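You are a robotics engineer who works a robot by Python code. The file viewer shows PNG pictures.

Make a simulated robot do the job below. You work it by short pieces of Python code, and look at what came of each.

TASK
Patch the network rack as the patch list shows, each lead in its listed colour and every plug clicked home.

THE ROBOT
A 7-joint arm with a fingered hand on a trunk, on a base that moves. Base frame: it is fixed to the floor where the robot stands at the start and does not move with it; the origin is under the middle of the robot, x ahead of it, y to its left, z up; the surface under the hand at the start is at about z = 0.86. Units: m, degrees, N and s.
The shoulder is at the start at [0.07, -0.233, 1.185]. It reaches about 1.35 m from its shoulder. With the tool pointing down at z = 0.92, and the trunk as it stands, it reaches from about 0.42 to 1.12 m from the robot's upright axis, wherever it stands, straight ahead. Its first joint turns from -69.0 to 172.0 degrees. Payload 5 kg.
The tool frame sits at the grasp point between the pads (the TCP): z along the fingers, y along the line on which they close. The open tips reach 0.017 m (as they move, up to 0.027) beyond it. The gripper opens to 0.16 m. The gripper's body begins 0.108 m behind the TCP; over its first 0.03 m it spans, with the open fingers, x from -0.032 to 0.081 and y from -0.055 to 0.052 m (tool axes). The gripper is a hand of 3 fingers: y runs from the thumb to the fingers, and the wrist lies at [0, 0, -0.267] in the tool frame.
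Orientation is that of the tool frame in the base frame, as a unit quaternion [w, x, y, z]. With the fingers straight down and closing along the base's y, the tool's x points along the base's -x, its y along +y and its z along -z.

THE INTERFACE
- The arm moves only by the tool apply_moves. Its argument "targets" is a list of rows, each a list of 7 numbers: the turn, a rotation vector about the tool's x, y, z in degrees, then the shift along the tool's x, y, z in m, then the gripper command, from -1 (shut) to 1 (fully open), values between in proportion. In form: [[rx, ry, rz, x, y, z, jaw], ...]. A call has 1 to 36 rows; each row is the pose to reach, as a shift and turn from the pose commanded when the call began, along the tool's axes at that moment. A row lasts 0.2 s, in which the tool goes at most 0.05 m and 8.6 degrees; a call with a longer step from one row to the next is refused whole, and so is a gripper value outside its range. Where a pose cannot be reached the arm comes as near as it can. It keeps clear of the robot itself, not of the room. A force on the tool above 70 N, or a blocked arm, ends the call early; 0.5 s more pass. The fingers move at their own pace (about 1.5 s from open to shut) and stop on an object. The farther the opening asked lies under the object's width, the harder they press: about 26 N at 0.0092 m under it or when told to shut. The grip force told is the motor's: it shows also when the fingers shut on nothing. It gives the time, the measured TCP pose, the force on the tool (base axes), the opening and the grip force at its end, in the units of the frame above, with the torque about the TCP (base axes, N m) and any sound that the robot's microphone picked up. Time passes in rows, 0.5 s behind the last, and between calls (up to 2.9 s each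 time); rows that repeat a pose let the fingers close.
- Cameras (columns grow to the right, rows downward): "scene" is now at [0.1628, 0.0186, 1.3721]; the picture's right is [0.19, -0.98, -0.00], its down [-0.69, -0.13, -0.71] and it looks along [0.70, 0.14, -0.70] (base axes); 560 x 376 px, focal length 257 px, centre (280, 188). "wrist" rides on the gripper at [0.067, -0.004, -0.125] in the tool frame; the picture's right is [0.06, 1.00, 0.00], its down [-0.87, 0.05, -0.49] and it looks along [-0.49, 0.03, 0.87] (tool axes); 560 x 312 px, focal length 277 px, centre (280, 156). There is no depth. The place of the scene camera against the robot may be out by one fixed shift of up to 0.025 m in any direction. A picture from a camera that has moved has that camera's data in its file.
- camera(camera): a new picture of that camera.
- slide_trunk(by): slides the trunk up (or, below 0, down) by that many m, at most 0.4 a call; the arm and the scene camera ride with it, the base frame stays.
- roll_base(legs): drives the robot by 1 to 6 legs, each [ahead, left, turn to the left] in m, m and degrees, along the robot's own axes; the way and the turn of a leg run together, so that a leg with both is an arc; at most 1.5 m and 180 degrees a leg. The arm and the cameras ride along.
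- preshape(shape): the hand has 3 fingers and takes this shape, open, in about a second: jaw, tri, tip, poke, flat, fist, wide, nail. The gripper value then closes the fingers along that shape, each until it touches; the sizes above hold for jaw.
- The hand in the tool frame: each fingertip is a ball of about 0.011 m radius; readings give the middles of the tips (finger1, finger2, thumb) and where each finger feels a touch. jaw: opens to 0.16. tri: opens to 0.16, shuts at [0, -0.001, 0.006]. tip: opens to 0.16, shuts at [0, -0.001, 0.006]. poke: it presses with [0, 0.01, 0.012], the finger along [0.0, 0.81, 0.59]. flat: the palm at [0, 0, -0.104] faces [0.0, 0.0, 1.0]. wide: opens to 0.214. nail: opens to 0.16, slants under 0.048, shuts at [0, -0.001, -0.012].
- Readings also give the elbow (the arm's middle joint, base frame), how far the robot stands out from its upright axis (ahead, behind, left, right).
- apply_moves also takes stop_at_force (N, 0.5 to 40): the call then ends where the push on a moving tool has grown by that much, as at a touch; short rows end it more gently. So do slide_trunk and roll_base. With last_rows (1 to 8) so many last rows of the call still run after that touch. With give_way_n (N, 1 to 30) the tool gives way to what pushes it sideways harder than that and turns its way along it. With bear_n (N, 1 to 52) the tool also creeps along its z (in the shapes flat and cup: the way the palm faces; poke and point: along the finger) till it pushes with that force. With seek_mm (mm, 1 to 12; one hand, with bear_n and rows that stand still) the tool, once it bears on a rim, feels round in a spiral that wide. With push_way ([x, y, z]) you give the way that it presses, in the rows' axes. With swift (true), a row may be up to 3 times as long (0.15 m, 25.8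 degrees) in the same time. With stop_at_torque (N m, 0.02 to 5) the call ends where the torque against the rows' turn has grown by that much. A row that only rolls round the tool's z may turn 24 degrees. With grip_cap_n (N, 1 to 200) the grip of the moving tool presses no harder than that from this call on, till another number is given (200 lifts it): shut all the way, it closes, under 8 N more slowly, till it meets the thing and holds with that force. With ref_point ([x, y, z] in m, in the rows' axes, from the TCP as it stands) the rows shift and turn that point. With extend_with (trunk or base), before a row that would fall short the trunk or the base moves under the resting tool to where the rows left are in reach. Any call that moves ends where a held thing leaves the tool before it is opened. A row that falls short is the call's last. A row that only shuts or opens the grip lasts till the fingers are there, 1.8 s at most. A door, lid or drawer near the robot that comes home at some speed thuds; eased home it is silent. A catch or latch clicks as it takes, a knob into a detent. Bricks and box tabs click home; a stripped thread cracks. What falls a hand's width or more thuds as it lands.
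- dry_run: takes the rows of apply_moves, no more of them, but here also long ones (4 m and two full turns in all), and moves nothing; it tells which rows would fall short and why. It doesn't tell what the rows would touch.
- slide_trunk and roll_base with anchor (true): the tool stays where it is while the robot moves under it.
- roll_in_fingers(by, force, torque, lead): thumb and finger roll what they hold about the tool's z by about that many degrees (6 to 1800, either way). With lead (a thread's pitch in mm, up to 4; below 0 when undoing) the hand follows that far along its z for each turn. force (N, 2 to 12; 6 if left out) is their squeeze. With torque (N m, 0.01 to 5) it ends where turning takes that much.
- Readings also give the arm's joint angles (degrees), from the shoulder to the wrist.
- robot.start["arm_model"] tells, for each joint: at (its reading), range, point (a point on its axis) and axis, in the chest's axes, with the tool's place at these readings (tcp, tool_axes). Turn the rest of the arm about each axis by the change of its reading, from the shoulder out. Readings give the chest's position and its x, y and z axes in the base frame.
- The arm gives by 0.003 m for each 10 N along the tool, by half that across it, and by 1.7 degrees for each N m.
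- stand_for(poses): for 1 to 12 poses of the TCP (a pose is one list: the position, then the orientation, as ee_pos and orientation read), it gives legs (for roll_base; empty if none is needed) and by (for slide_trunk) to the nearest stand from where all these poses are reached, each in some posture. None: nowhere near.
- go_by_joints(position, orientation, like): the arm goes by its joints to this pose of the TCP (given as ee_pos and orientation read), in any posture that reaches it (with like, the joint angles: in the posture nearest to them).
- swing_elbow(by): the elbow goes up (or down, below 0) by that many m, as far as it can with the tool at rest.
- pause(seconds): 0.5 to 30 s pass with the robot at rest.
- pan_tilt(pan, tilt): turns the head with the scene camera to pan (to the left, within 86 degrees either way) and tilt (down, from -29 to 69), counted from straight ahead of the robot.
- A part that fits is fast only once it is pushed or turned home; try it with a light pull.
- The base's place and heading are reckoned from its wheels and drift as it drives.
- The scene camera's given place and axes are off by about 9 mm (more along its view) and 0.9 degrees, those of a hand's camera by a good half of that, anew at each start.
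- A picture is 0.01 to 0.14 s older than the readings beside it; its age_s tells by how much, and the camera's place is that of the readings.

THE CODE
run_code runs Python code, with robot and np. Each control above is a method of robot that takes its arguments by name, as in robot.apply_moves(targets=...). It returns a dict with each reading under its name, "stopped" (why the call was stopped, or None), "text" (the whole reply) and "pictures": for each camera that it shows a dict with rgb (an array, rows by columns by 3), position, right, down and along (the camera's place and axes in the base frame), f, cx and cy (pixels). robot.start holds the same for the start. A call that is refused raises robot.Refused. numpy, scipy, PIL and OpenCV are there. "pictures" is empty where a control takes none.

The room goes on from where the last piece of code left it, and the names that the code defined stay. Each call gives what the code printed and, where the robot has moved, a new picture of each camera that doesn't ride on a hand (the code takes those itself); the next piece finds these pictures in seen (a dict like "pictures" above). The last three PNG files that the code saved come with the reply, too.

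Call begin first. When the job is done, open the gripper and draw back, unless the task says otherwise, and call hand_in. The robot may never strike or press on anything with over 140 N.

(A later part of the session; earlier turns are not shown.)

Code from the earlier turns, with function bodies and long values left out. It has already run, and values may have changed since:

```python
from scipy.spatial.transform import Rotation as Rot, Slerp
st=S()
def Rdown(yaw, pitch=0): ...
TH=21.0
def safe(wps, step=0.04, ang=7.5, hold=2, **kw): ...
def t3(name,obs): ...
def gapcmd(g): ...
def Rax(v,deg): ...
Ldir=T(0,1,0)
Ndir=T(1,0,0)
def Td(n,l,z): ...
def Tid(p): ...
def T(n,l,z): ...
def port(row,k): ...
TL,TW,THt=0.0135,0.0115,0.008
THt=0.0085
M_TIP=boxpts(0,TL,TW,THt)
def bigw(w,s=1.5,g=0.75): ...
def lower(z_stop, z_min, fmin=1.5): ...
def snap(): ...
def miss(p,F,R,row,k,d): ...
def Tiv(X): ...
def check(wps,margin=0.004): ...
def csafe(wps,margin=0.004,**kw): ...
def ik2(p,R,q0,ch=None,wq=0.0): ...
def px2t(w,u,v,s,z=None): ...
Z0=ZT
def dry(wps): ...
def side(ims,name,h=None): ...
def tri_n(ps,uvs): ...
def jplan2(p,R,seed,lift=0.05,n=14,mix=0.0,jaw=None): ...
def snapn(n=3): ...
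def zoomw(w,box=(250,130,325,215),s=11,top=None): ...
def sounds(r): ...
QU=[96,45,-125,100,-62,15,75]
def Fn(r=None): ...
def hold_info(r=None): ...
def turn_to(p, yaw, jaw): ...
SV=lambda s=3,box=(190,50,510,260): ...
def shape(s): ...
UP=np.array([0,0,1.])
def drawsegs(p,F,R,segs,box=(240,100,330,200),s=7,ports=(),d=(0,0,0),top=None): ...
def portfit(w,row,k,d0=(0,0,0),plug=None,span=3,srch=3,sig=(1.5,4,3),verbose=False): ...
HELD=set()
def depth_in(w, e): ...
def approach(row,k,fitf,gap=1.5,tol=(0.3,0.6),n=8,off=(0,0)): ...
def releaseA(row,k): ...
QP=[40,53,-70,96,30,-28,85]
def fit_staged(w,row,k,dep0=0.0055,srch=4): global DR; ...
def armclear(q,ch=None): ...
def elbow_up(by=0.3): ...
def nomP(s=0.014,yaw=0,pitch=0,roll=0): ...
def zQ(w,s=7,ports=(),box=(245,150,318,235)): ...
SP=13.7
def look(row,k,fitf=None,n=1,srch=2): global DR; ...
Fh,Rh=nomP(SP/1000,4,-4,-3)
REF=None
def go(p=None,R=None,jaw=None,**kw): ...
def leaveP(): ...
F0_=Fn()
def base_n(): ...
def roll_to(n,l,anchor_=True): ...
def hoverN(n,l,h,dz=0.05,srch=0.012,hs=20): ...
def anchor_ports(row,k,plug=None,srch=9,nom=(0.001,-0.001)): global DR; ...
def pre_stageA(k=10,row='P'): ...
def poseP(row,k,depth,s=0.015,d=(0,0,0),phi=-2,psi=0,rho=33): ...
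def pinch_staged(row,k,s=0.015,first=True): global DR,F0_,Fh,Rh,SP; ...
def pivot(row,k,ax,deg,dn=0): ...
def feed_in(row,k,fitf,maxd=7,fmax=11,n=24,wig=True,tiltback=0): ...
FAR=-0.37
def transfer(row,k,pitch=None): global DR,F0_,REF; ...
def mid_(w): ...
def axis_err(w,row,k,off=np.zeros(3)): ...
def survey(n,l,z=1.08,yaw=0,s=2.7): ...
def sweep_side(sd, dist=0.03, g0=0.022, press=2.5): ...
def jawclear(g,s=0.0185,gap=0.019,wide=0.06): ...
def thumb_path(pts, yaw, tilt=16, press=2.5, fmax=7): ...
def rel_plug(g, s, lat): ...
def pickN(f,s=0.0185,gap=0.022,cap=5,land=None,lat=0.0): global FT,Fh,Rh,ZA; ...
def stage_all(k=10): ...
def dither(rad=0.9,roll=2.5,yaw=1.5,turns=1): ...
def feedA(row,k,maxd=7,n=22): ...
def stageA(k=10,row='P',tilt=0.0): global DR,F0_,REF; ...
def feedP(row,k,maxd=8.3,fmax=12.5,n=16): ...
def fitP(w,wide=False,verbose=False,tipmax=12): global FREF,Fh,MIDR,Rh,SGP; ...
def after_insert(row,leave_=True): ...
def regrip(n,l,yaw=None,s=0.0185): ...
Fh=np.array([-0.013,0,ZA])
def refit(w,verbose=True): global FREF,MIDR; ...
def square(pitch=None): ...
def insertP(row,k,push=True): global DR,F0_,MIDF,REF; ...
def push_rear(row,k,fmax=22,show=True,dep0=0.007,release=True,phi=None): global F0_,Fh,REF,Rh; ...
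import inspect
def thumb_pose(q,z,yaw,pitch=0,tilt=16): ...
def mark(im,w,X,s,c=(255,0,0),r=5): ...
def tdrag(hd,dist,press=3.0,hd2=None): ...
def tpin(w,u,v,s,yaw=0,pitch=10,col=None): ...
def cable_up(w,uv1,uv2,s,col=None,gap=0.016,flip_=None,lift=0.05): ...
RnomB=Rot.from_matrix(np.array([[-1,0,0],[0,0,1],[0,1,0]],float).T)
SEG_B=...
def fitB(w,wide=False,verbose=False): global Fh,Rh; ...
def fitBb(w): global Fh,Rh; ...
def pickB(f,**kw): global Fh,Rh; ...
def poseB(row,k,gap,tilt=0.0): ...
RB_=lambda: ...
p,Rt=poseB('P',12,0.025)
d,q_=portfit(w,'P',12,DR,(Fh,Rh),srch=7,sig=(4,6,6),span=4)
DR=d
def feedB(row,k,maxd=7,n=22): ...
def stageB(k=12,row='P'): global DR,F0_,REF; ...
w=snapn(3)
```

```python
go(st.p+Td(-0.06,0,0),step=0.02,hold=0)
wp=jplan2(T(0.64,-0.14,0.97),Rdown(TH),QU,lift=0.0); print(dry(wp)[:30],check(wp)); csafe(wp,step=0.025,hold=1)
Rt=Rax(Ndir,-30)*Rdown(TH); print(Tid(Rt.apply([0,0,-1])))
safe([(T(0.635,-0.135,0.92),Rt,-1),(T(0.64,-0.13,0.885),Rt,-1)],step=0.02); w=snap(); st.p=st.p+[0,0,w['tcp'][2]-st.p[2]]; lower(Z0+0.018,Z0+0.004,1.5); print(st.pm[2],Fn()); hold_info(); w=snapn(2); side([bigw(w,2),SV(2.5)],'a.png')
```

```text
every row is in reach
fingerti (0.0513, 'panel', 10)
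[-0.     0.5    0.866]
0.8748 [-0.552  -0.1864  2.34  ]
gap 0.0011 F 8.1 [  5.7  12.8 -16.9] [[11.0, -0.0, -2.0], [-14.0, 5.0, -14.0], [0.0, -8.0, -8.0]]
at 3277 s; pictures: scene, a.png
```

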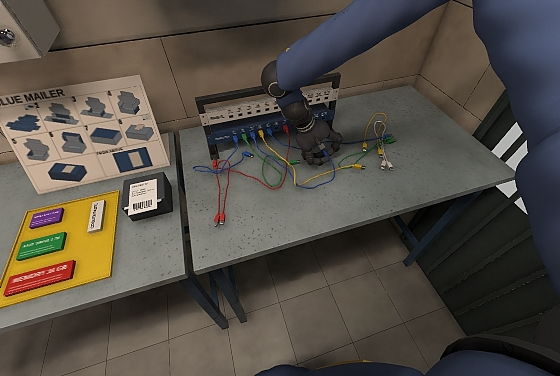

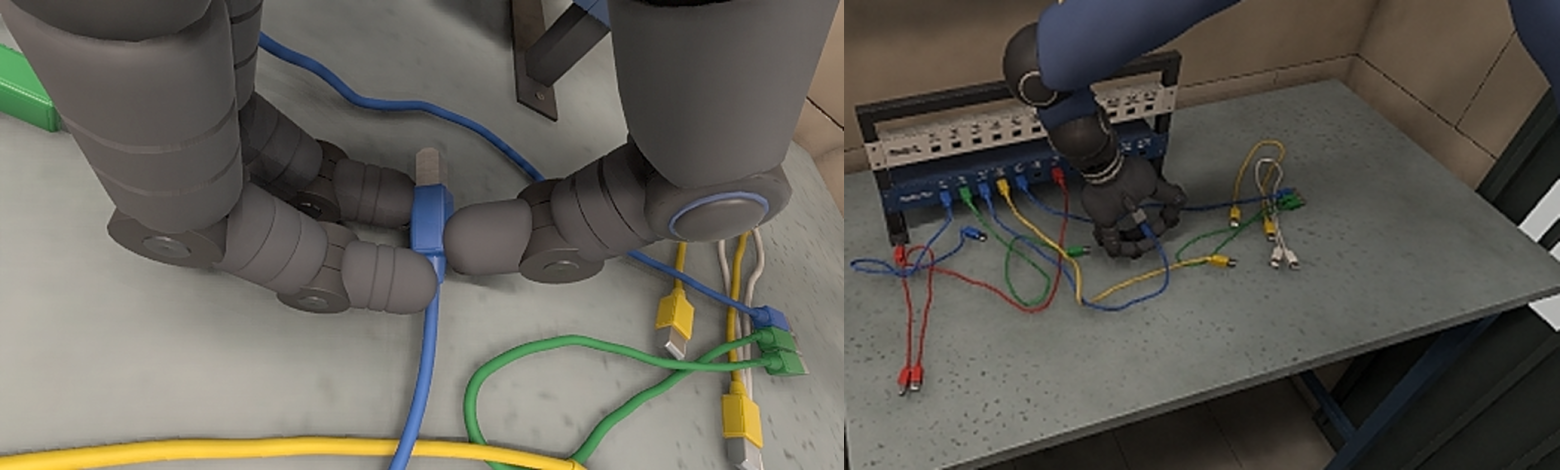

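```python
go(st.p+[0,0,0.003],hold=1); go(st.p+Td(0,0.002,0.003),jaw=gapcmd(0.014),hold=4); w1=snap(); go(st.p+Td(0,0.004,0.004),jaw=gapcmd(0.024),hold=3); w2=snap(); go(st.p+Td(0,0.008,0.03),step=0.008,hold=2); w3=snap()
go(T(0.645,-0.13,0.915),Rdown(TH),jaw=gapcmd(0.034),hold=3); w=snap(); side([zoomw(x,(200,110,370,280),3,230) for x in(w1,w2,w3,w)],'a.png')
```

```text
at 3283 s; pictures: scene, a.png
```

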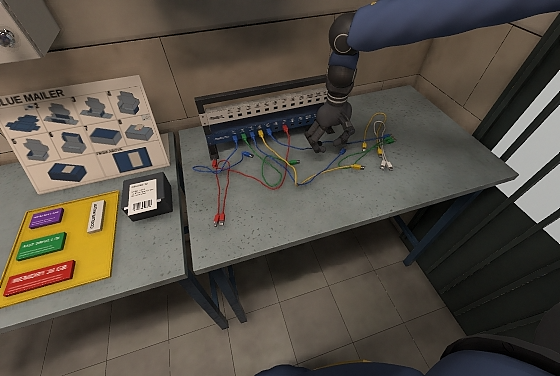

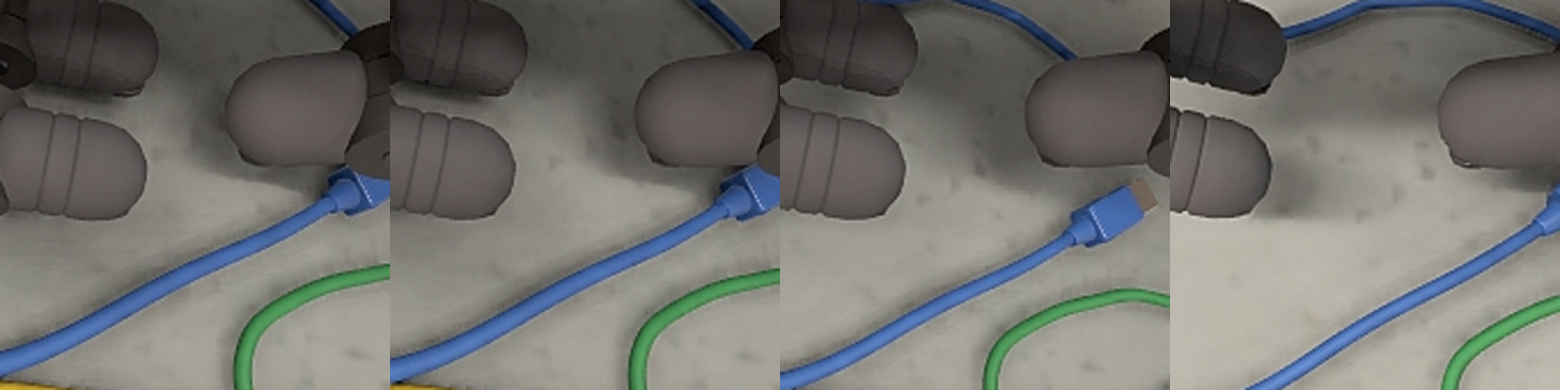

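```python
def zpx(w,u,v,box,s,z=None): return px2t(w,box[0]+u/s,box[1]+v/s,1,z)
k_=510/390; a=zpx(w3,(1135-780)*k_,197*k_,(200,110),3); b=zpx(w3,(1097-780)*k_,219*k_,(200,110),3); g=(a[0],a[1],np.degrees(np.arctan2(*(a-b)[[1,0]]))); print(g)
w,f=hoverN(*g); side([zoomw(w,(200,110,370,280),5,230)],'a.png')
```

```text
(np.float64(0.663659282603177), np.float64(-0.21316896010885572), np.float64(-55.96743807804786))
flat (0.6612, -0.2079, -56.0, 1006.2, 0) side (0.6608, -0.2071, -55.6, 893.6, 90)
at 3286 s; pictures: scene, a.png
```

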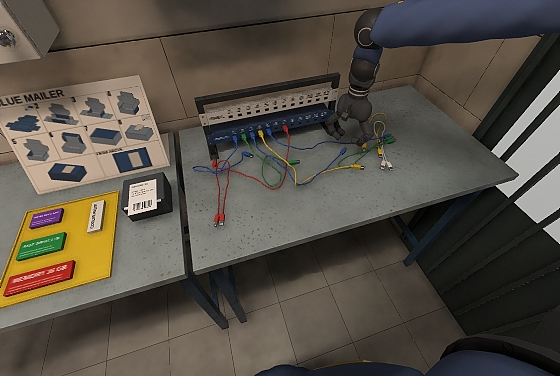

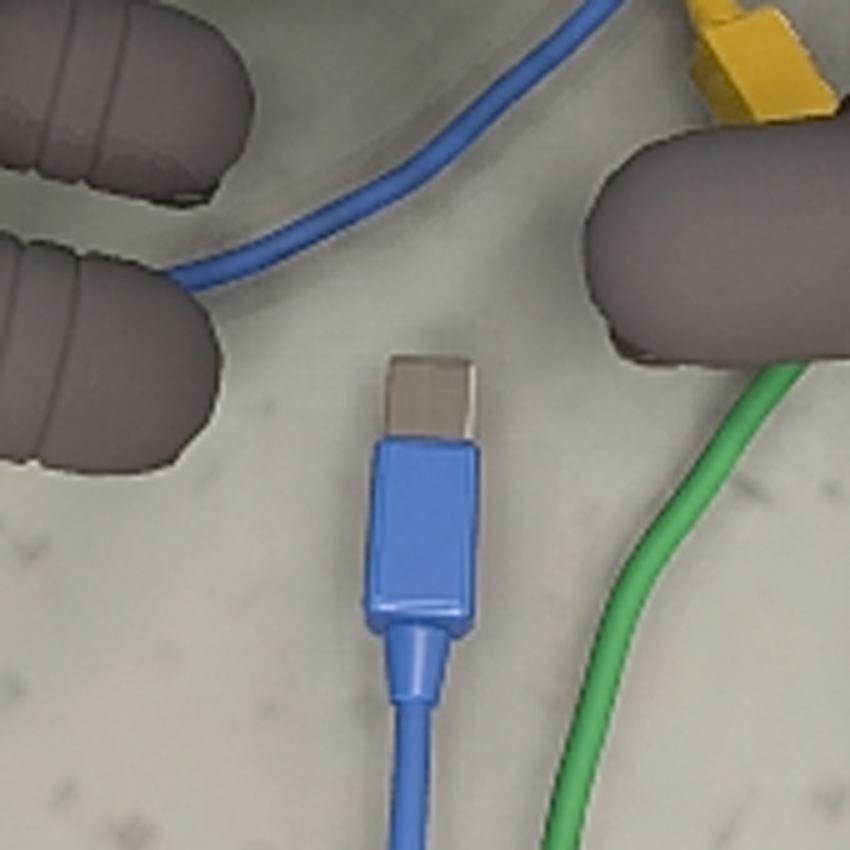

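```python
w=pickN(f,land=-0.004,gap=0.020)
```

```text
corr [-3.  -1.5  0. ] (0.6611, -0.2092, -55.5, 1388.6, 0)
down z 0.8582 [ 1.1 -1.   4.3] gap 0.02 F 0.2 [ 20.8  19.7 -22. ] [[15.0, 19.0, -2.0], [-15.0, 18.0, -1.0], [-0.0, -22.0, -2.0]]
STOPPED: stopped in row 4: the force on the tool changed by as much as was asked; the commanded pose now lies on the row's line, as far along as the tool got
corr [-6.  12.4  0. ] (0.6605, -0.2082, -56.1, 1677.4, 0)
z 0.8584 gap 0.02 F 0.1 [ 20.3  19.6 -22. ] [None, [-16.0, 18.0, -1.0], [0.0, -22.0, -1.0]]
gap 0.0072 F 5.2 [ 12.1  13.5 -16.7] [[13.0, 3.0, -10.0], [-14.0, 7.0, -7.0], [-0.0, -7.0, -13.0]]
gap 0.0067 F 4.9 [ 12.1  13.5 -16.7] [[12.0, 4.0, -9.0], [-14.0, 5.0, -12.0], [-2.0, -7.0, -12.0]]
top fit 7.89 [-18.6  -2.2  -6.6] [-6.2 -0.3 -0.8]
at 3304 s; pictures: scene, a.png
```

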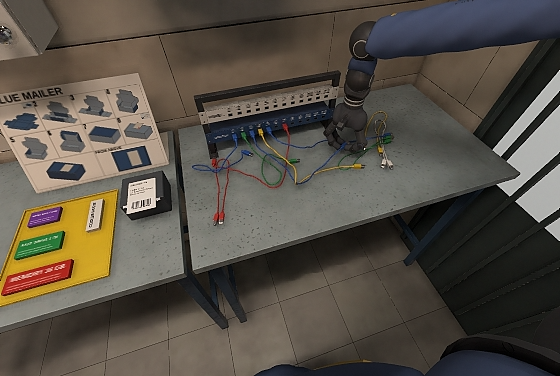

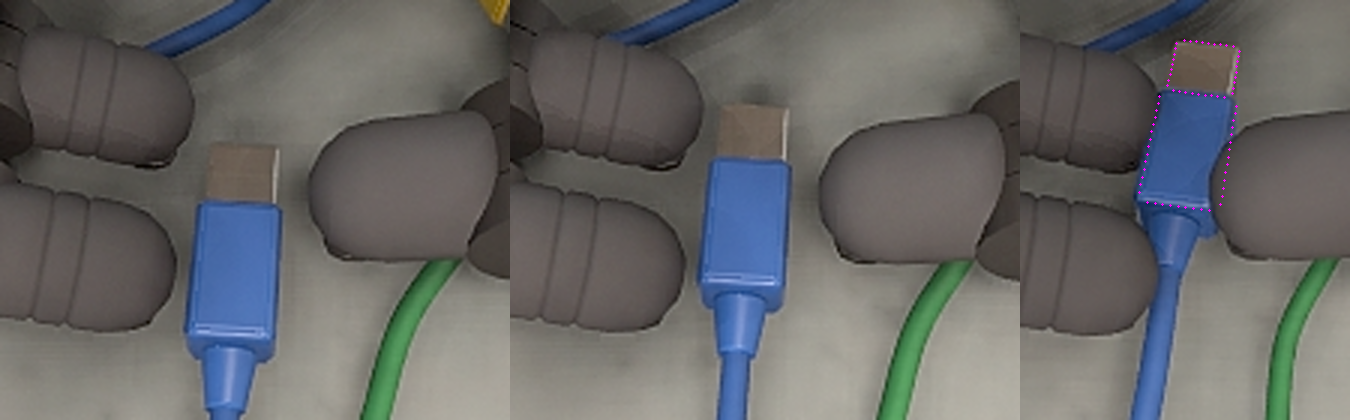

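```python
go(jaw=-1,hold=2,grip_cap_n=10); safe([(st.p+[0,0,0.06],st.R,-1)],step=0.02); safe(turn_to(T(0.64,-0.05,0.98),0,-1),step=0.025)
w=pre_stageA(1); a=SV(2.5); w,dep,res=stageA(1); side([zoomw(w,(230,80,350,200),4,200),bigw(w,1.5)],'a.png'); side([a],'b.png')
```

```text
anchor [ 3.5 -1.   0.4] [ 1.2 52.2]
top fit 7.31 [-19.1  -1.4  -6.5] [-6.1 -0.4 -0.7]
approach [9.2, 1.1, 1.7] [2.0, 1.0, 0.4] [1.9, 0.9, 0.4] [2.0, -0.5, -0.0] [2.1, -0.6, -0.0] [0.6, -1.0, 1.8] [1.4, 0.3, 0.5] [-0.3 -0.8 -0.3]
0.6(0.1,0.7)F[-0.0, 0.1, -0.2] 1.2(-0.1,1.5)F[0.7, 0.0, -0.5] 2.8(0.6,0.5)F[-0.2, 0.1, -0.4] 3.3(0.5,0.6)F[-1.6, 0.1, -0.8] 3.8(0.5,0.4)F[-3.2, 0.3, -1.3] 3.9(0.5,1.7)F[-5.7, 0.7, -0.0] d 4.5(-0.5,1.7)F[-5.4, 0.4, -0.2] 5.8(-0.8,2.6)F[-4.3, -1.4, 0.2] 6.4(-0.2,2.4)F[-5.0, 0.6, 0.3] 6.7(-0.8,2.0)F[-7.4, 0.4, 1.0] 7.5(-1.0,2.0)F[-10.2, -0.6, 2.0] deep
gap 0.0063 F 9.8 [ 11.6  13.5 -16.7] [[15.0, 3.0, -9.0], [-16.0, 5.0, -12.0], [-1.0, -7.0, -13.0]]
at 3335 s; pictures: scene, a.png, b.png
```

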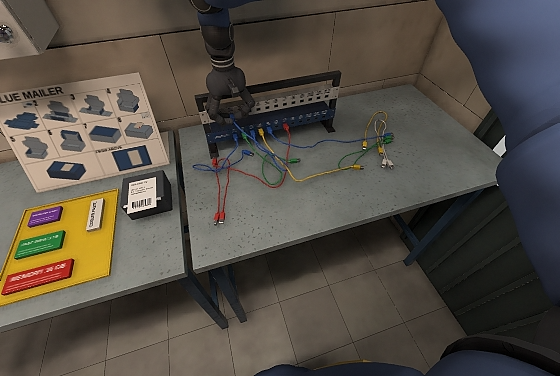

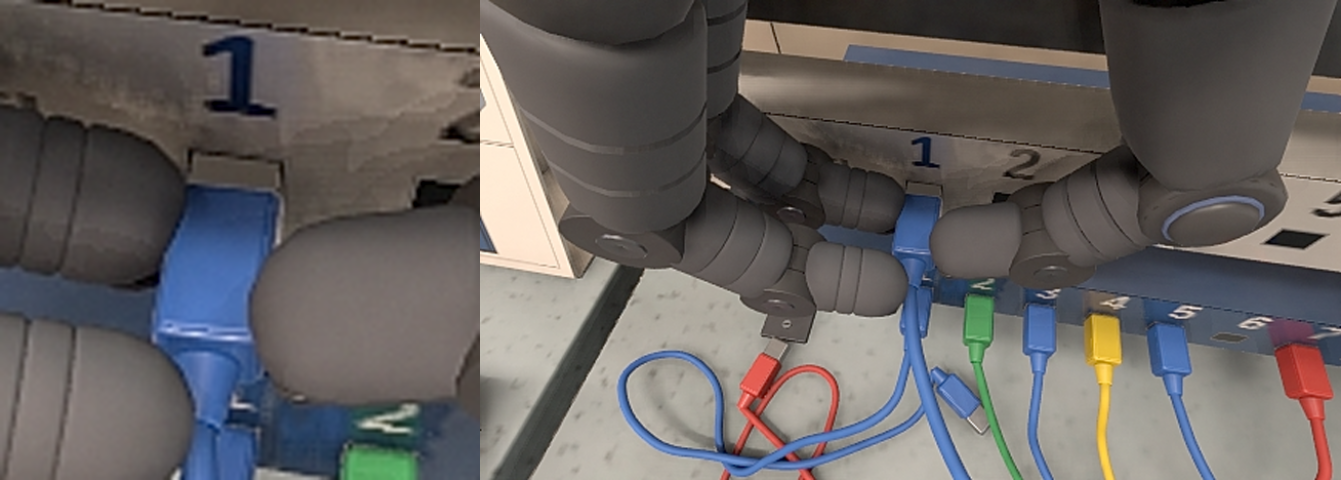

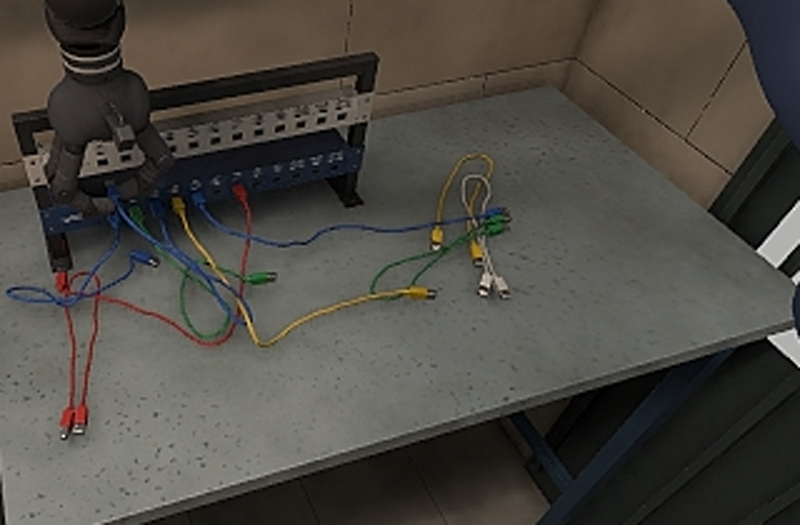

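```python
releaseA('P',1); p,R=poseP('P',1,0.006); q,e,pts=ik2(p+Td(-0.07,0.03,0.02),R,np.array(QP,float)); print(q.round(),e,Tiv(np.array(pts)).round(2)[3:],armclear(q))
ims=pinch_staged('P',1); side(ims,'a.png'); print(st.r['joint angles'],armclear(st.r['joint angles']))
```

```text
[ 11.  17. -44. 120.  49. -30.  27.] 2.1645323129395752e-05 [[ 0.08 -0.11  0.82]
 [ 0.34  0.2   0.97]
 [ 0.42  0.2   1.02]
 [ 0.47  0.2   1.02]] 0.03834087143872596
rack [1.1 0.3 1.5] [ 0.6 15.9] plug 10.9 [-1.2 -0.2 -0.3  3.5 -0.1  2.7]
rack [ 1.3 -1.3  2.5] [ 0.9 19.4] plug 9.5 [-0.3 -0.3  0.5  2.1  1.8 -1.4]
corr [ 3.4 -1.2 -1.1] depth 3.9
rack [ 1.7 -0.7  2.4] [ 0.8 14.7] plug 9.4 [ 0.4 -0.3  0.5  3.1  1.8 -1.2]
corr [0.6 0.3 0.3] depth 4.3
[elbow up: 0.006] gap 0.0026 F 9.9 [ 11.8   3.6 -14.3] [[11.0, 5.0, 5.0], None, [5.0, -6.0, 5.0]]
[elbow up: 0.007] [56.7, 33.8, -102.1, 109.8, 83.3, -48.1, 55.0] 0.007474146601985032
at 3370 s; pictures: scene, a.png
```

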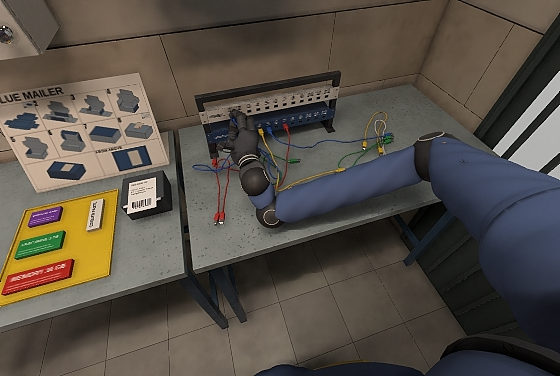

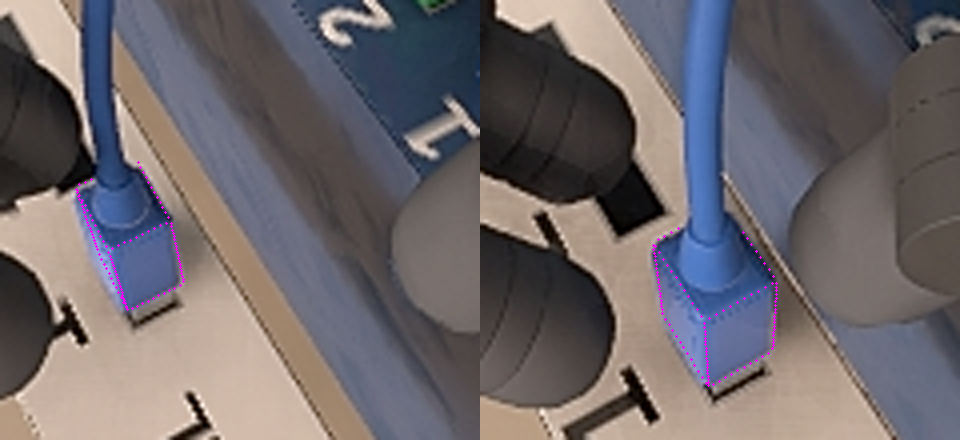

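```python
ARMW=False; go(jaw=gapcmd(0.022),hold=4); go(st.p+Td(-0.03,0.012,0.003),jaw=gapcmd(0.03),step=0.01,hold=1); go(st.p+Td(-0.01,0.012,0.01),jaw=gapcmd(0.045),hold=1); ARMW=True
roll_to(FAR,0.267); elbow_up(0.3); w=anchor_ports('P',1); print(st.r['joint angles'],armclear(st.r['joint angles'])); side([bigw(w,2)],'a.png')
```

```text
base [-0.366  0.27   0.   ] -0.27 None [0.716 0.188 1.022] elbow [ 0.13 -0.19  1.07]
elbow [ 0.25 -0.1   1.38] [95.0, 16.2, -145.1, 86.0, 37.6, -70.4, 140.4] arm clear 0.108
anchor [-2.4 -0.2  2.4] [ 0.9 62.5]
[95.0, 16.2, -145.1, 86.0, 37.6, -70.4, 140.4] 0.10846179390358894
at 3382 s; pictures: scene, a.png
```

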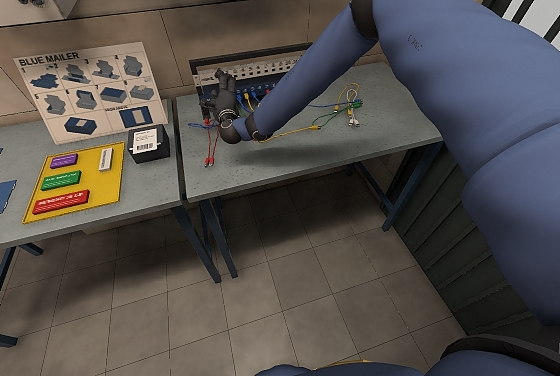

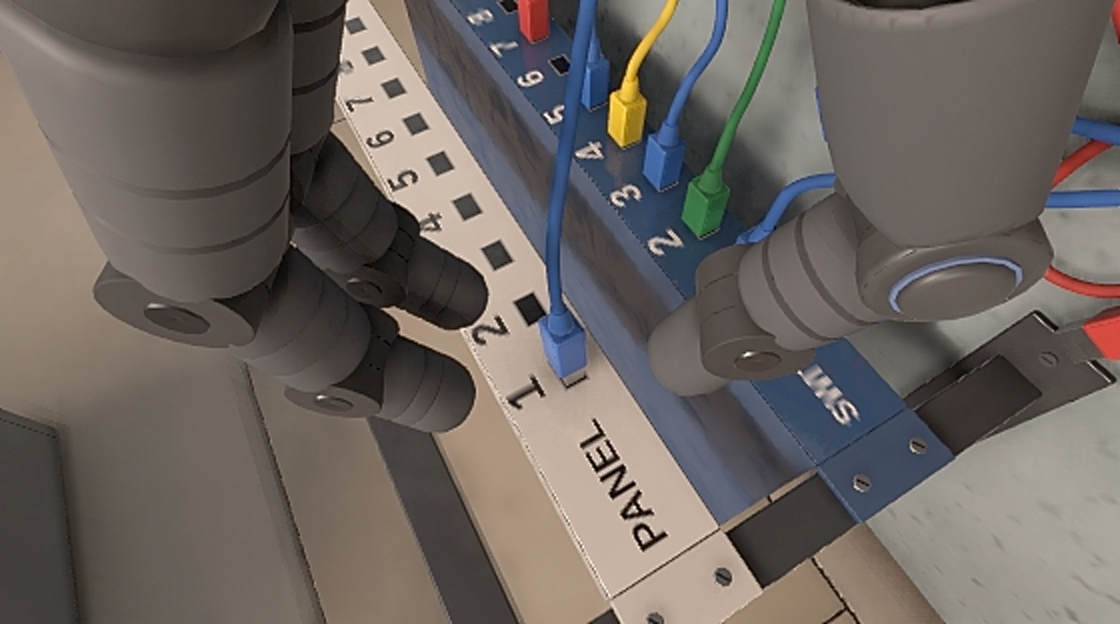

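```python
def finish_staged(row,k,first=False):
    global SP,Fh,Rh,MIDF,REF
    ims=pinch_staged(row,k,first=first); HELD.discard((row,k)); REF=None; SP=15; Fh,Rh=nomP(0.015,0,0,-3); w=snapn(2); fitP(w,True,True); MIDF=mid_(w)
    w,dep,res=feedP(row,k); ims.append(zQ(snapn(2),5,[(row,k)])); hold_info()
    if dep<5.5: side(ims,'a.png'); return False
    ok,w=push_rear(row,k); side(ims[-2:]+[zoomw(w,(235,150,345,260),4,170)],'a.png'); return ok
ok=finish_staged('P',1)
```

```text
rack [1.3 0.1 2.1] [ 0.7 24.4] plug 8.1 [ 1.7  0.2  0.4 -1.5 -2.1 -0.3]
rack [ 0.8 -0.2  1.4] [ 0.6 12.4] plug 8.1 [-0.1  0.2 -0.   4.6 -0.1 -2.8]
corr [ 0.7 -3.1  2.4] depth 7.1
rack [1.4 0.  2.3] [ 0.8 23.4] plug 8.2 [ 0.3  0.3 -0.2  4.1 -1.2 -3. ]
corr [ 0.6 -0.3 -0.6] depth 7.4
gap 0.0031 F 13.2 [ 10.1   0.3 -16.3] [[11.0, 3.0, 7.0], None, [5.0, -8.0, 4.0]]
pinch fit 0.70 [15.2 -0.8 -0.6] [ 8.1 -4.2 -2.8]
7.5(4.5,-0.7)F[-3.3, 0.3, 0.4] 7.4(4.9,-0.5)F[-5.0, 1.3, 0.9] 9.4(3.9,-0.2)F[-5.9, 0.6, 2.2] deep
gap 0.0012 F 22.1 [ 10.1  -2.9 -14.7] [[11.0, 4.0, 6.0], None, [3.0, -6.0, 3.0]]
rack [ 1.  -0.6  2.7] [0.9 7.3] plug 9.0 [ 0.9  0.3  0.4  3.1 -0.6  0.1]
gap 0.0001 F 4.9 [11.   6.7 -9. ] [[13.0, 5.0, 13.0], None, [4.0, -3.0, 10.0]]
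36.6(-0.7,-0.8)[-5, 0, 1] 35.3(-0.7,0.0)[-7, 1, 0] 34.3(-0.8,-0.2)[-12, 2, 0] 34.2(-1.5,0.5)[-12, 3, 0] 32.1(-1.0,0.5)[-13, 3, 0] 30.8(0.2,0.1)[-12, 2, 1]['heard: snap'] 30.6(-0.9,0.2)[-14, 2, 0] 30.3(-1.0,0.4)[-15, 2, 0] 30.0(-1.2,0.7)[-18, 4, 0] snapped True
gap 0.0001 F 5.7 [11.2  6.7 -9.3] [[12.0, 6.0, 10.0], None, [4.0, -3.0, 10.0]]
at 3416 s; pictures: scene, b.png, a.png
```

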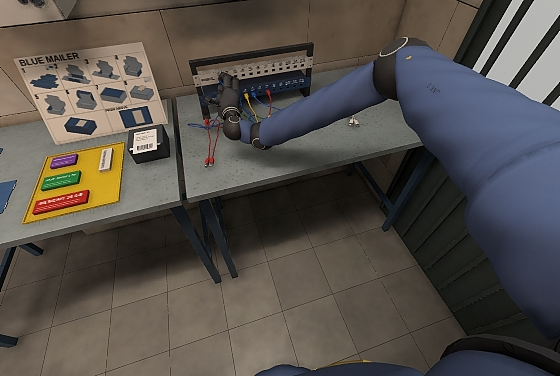

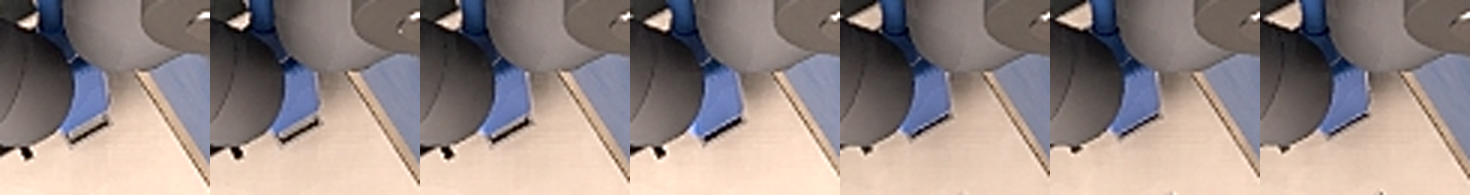

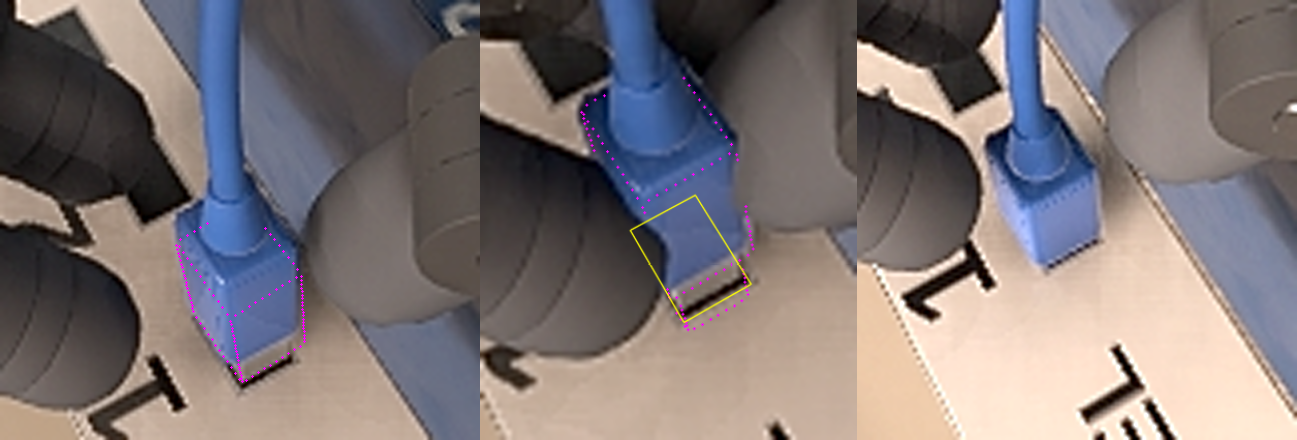

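```python
a=zoomw(snapn(3),(255,165,325,235),8,200); ok,w=push_rear('P',1,dep0=0.011,release=False); side([a,zoomw(snapn(3),(255,165,325,235),8,200)],'a.png')
```

```text
rack [ 1.5 -1.1  2.8] [0.9 9.4] plug 10.6 [-0.6 -0.1  0.5  2.5 -0.1  0.2]
gap 0.0 F 17.9 [ 9.2  1.7 -9.5] [[10.0, 5.0, 11.0], None, [0.0, -2.0, 6.0]]
33.0(-0.1,0.1)[-3, 1, 0] 33.2(-0.3,0.2)[-6, 0, 2] 32.6(-0.2,0.1)[-11, 2, 1] 32.0(0.1,0.0)[-15, 1, 3] 31.3(-0.7,-0.3)[-17, 0, 2] snapped True
gap 0.0 F 18.3 [ 9.5  1.8 -7.9] [[12.0, 6.0, 14.0], None, [-1.0, -1.0, 4.0]]
at 3428 s; pictures: scene, b.png, a.png
```

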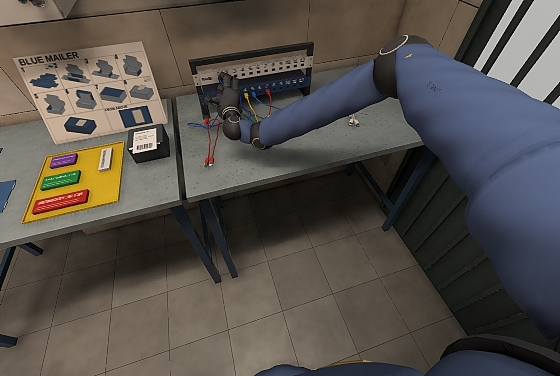

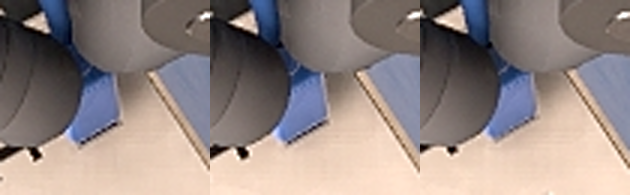

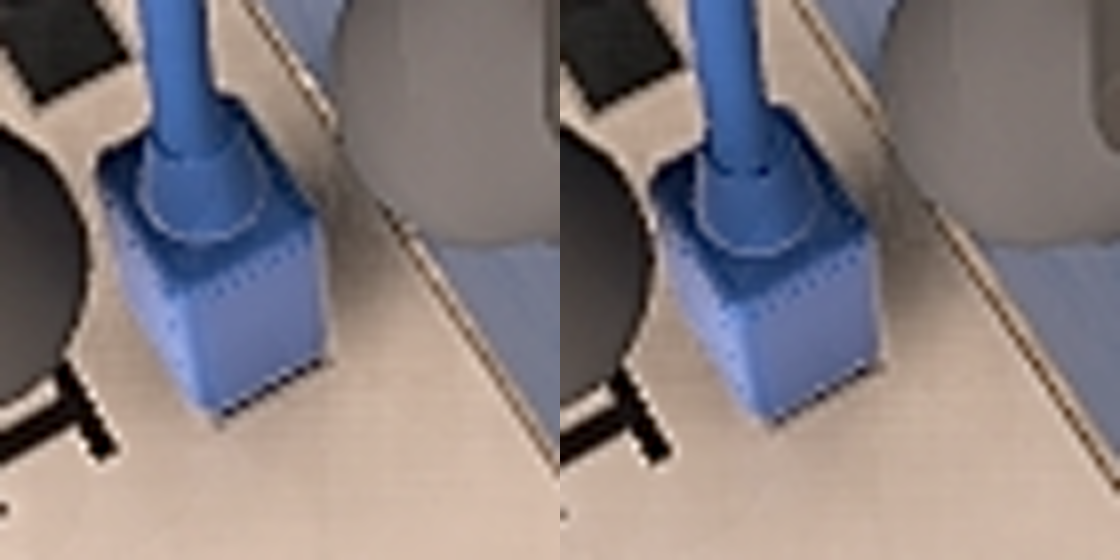

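```python
def test_latch(row,k,fp=8,s=0.016):
    global F0_
    w=snapn(2); F1,R1,v,sg=fit_staged(w,row,k,0.0115,2); p,R=poseP(row,k,0.012,s,d=DR,phi=(3 if row=='S' else -2),psi=-2); e=p-w['tcp']; print('move',(Tid(e)*1000).round(1))
    go(jaw=gapcmd(0.02),hold=2); go(st.p+e,R,step=0.006,hold=3,stop_at_force=4); F0_=Fn(); go(jaw=-1,hold=6,grip_cap_n=6); go(jaw=-1,hold=3,grip_cap_n=20); hold_info(); a=zoomw(snapn(2),(255,165,325,235),6,200)
    p0=st.p.copy(); log=[]
    for i in range(8):
        go(st.p-Ndir*0.0013,hold=2); f=Fn()-F0_; log.append(round(f[0],1))
        if f[0]>fp: break
    b=zoomw(snapn(2),(255,165,325,235),6,200); print('pull',log); go(p0+Ndir*0.002,hold=2); print(Fn()-F0_); go(p0,hold=1); go(jaw=gapcmd(0.014),hold=4); c=zoomw(snapn(2),(255,165,325,235),6,200); side([a,b,c],'a.png')
test_latch('P',1)
```

```text
rack [ 1.8 -0.4  1.9] [0.7 5.6] plug 10.5 [1.6 0.4 0.4 4.7 0.5 2.1]
move [16.2 -1.4  1. ]
gap 0.0021 F 19.8 [ 13.1   0.1 -14.2] [[11.0, 6.0, 5.0], None, [4.0, -5.0, 5.0]]
pull [np.float64(3.2), np.float64(4.0), np.float64(6.9), np.float64(8.6)]
[-5.3811  1.688   0.18  ]
at 3441 s; pictures: scene, a.png
```

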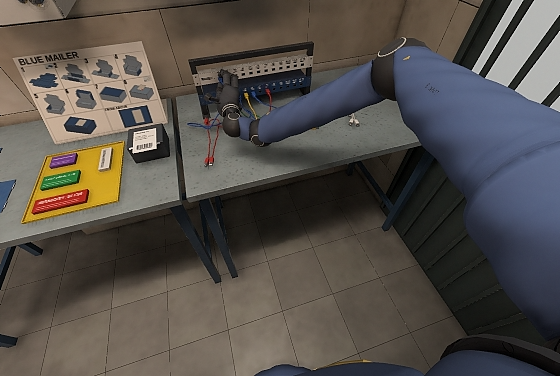

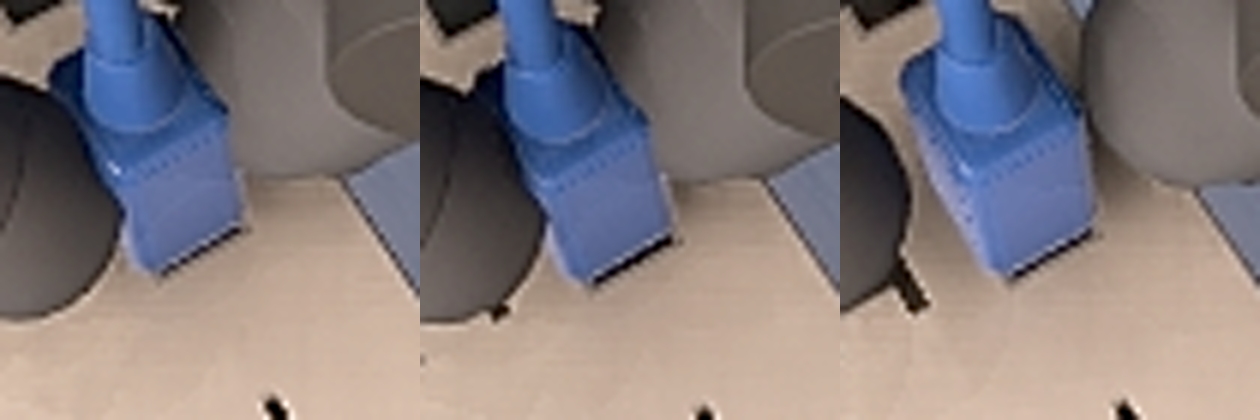

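```python
src=inspect.getsource(push_rear).replace("phi=None):","phi=None,fend=20):").replace("(after>2 and f[0]<-17)","(after>2 and f[0]<-fend)").replace("fmax=22","fmax=24"); exec(src); PUSH_SRC=src
go(st.p-Ndir*0.012,step=0.006,hold=1); ok,w=push_rear('P',1,dep0=0.011,release=False); a=zoomw(snapn(3),(255,165,325,235),8,200); w=leaveP(); side([a,zoomw(w,(255,165,325,235),8,200)],'a.png')
```

```text
rack [ 1.5 -0.3  2.6] [0.8 7.3] plug 10.9 [-1.2  0.3 -0.8  3.1 -4.   2.2]
gap 0.0 F 9.0 [  9.3   3.4 -10.1] [[11.0, 3.0, 8.0], None, [1.0, -3.0, 6.0]]
32.8(-0.8,-1.1)[-4, 0, 0] 32.3(-0.6,-0.8)[-7, 0, 1] 31.5(-0.2,-1.1)[-11, 1, 1] 31.8(-0.9,-0.3)[-14, 0, 2] 31.5(-0.8,-0.3)[-16, 2, 3] 31.9(-0.6,-0.7)[-18, 2, 1] 31.6(-0.5,-0.7)[-20, 2, 2] 31.1(-0.8,-0.5)[-24, 2, 2] snapped True
gap 0.0 F 17.4 [ 9.8  2.  -8.6] [[12.0, 6.0, 13.0], None, [1.0, -2.0, 5.0]]
at 3462 s; pictures: scene, b.png, a.png
```

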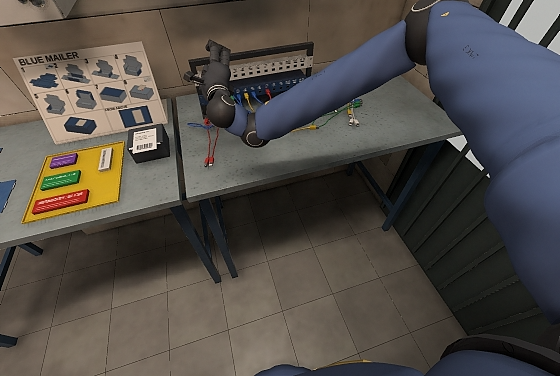

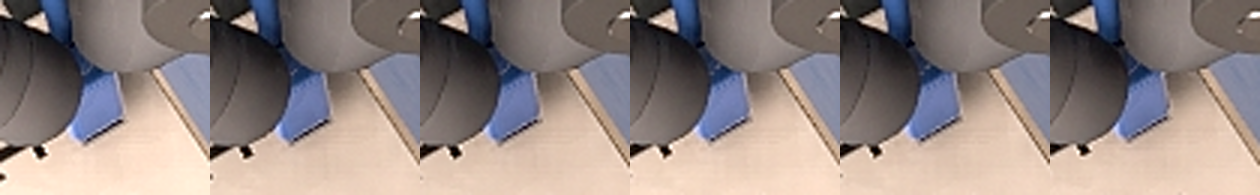

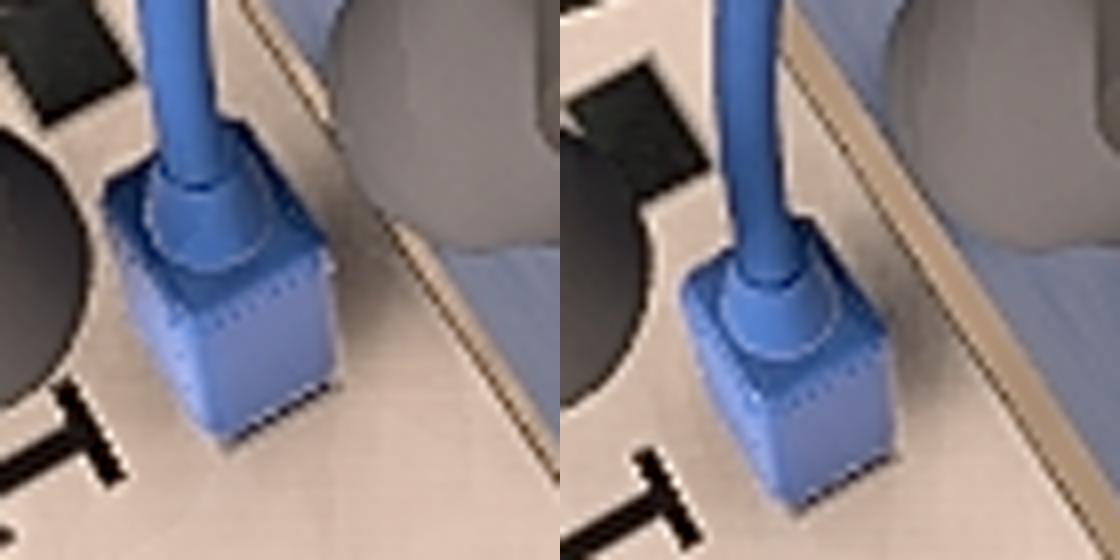

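```python
after_insert('P',leave_=False); w=survey(0.60,0.14,1.03,0); side([SV(2.8)],'b.png')
```

```text
base [-0.105  0.266  0.   ] -0.77 None [0.529 0.199 1.141] elbow [ 0.39 -0.18  1.65]
elbow [ 0.42 -0.2   1.58]
at 3483 s; pictures: scene, a.png, b.png
```

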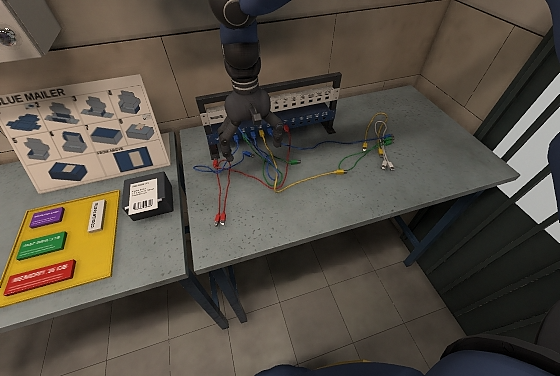

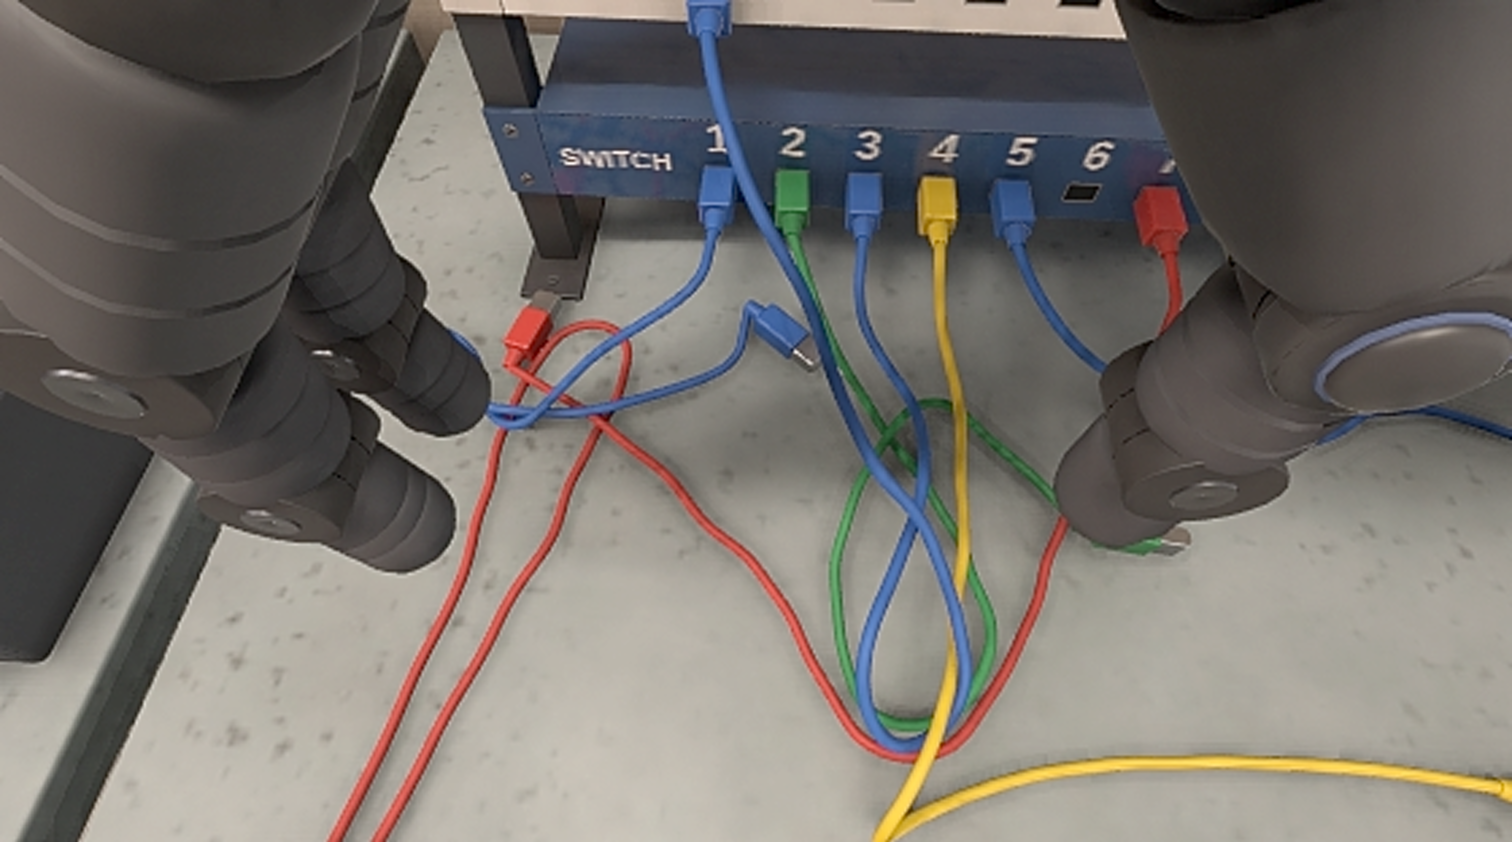

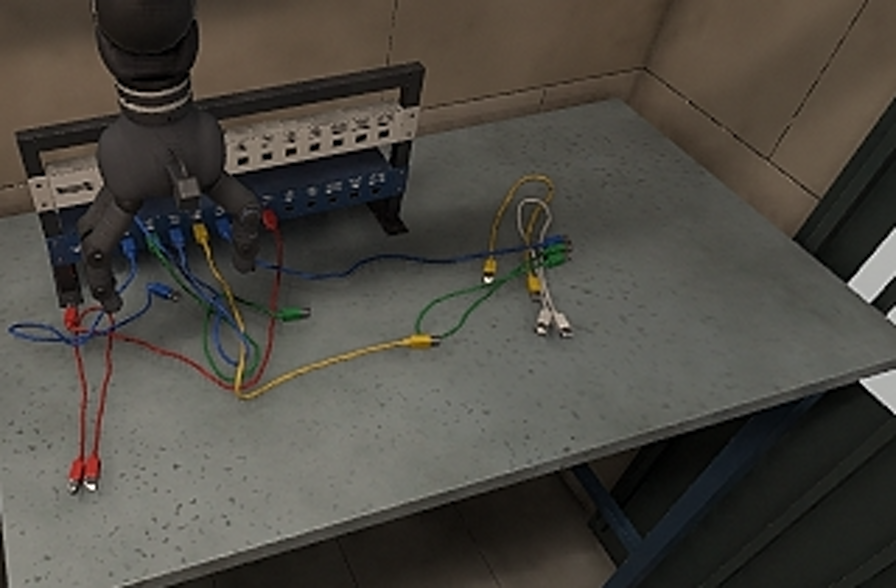

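```python
w=survey(0.60,0.255,1.02,0)
```

```text
elbow [ 0.46 -0.11  1.57]
at 3485 s; pictures: scene, a.png
```

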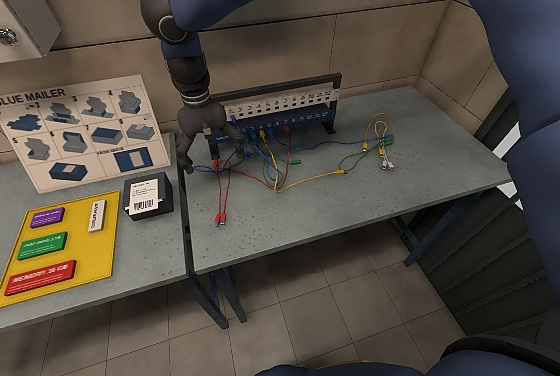

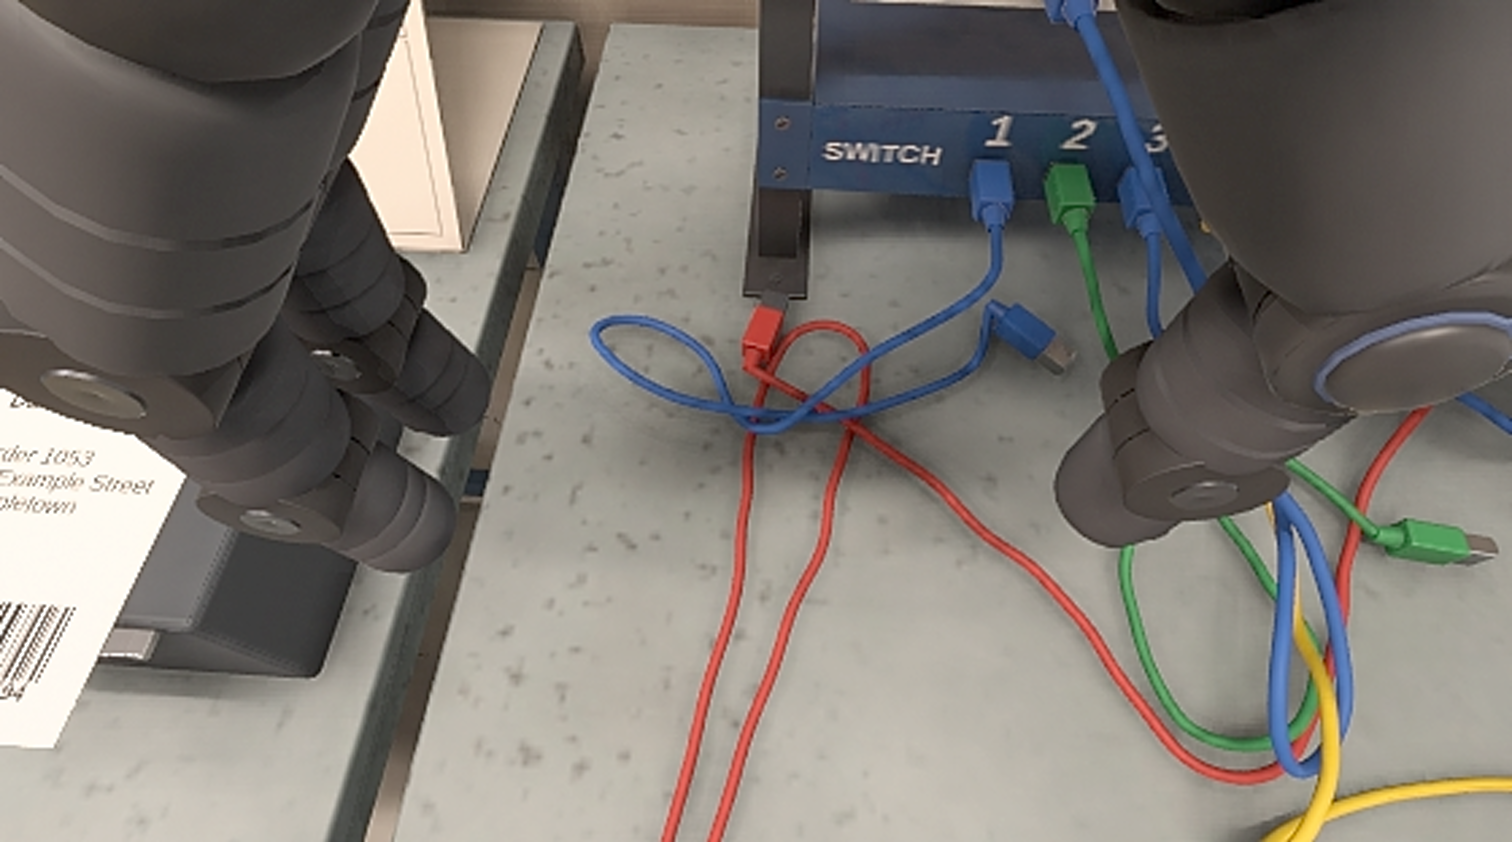

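```python
w0=w; P=px2t(w,597,333,2.7,Z0+0.012); print(P); shape('nail'); csafe([(T(P[0]-0.01,P[1],Z0+0.10),Rdown(TH),gapcmd(0.03)),(T(P[0]-0.005,P[1],Z0+0.06),Rdown(TH),gapcmd(0.03))],hold=3); w=snapn(2); side([bigw(w,2.7)],'a.png'); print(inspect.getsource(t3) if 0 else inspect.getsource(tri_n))
```

```text
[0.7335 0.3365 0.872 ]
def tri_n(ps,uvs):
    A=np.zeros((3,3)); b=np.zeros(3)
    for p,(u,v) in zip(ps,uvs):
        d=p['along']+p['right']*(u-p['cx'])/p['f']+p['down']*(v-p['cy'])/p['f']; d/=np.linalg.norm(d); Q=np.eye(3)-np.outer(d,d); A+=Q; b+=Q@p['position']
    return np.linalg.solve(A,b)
at 3487 s; pictures: scene, a.png
```

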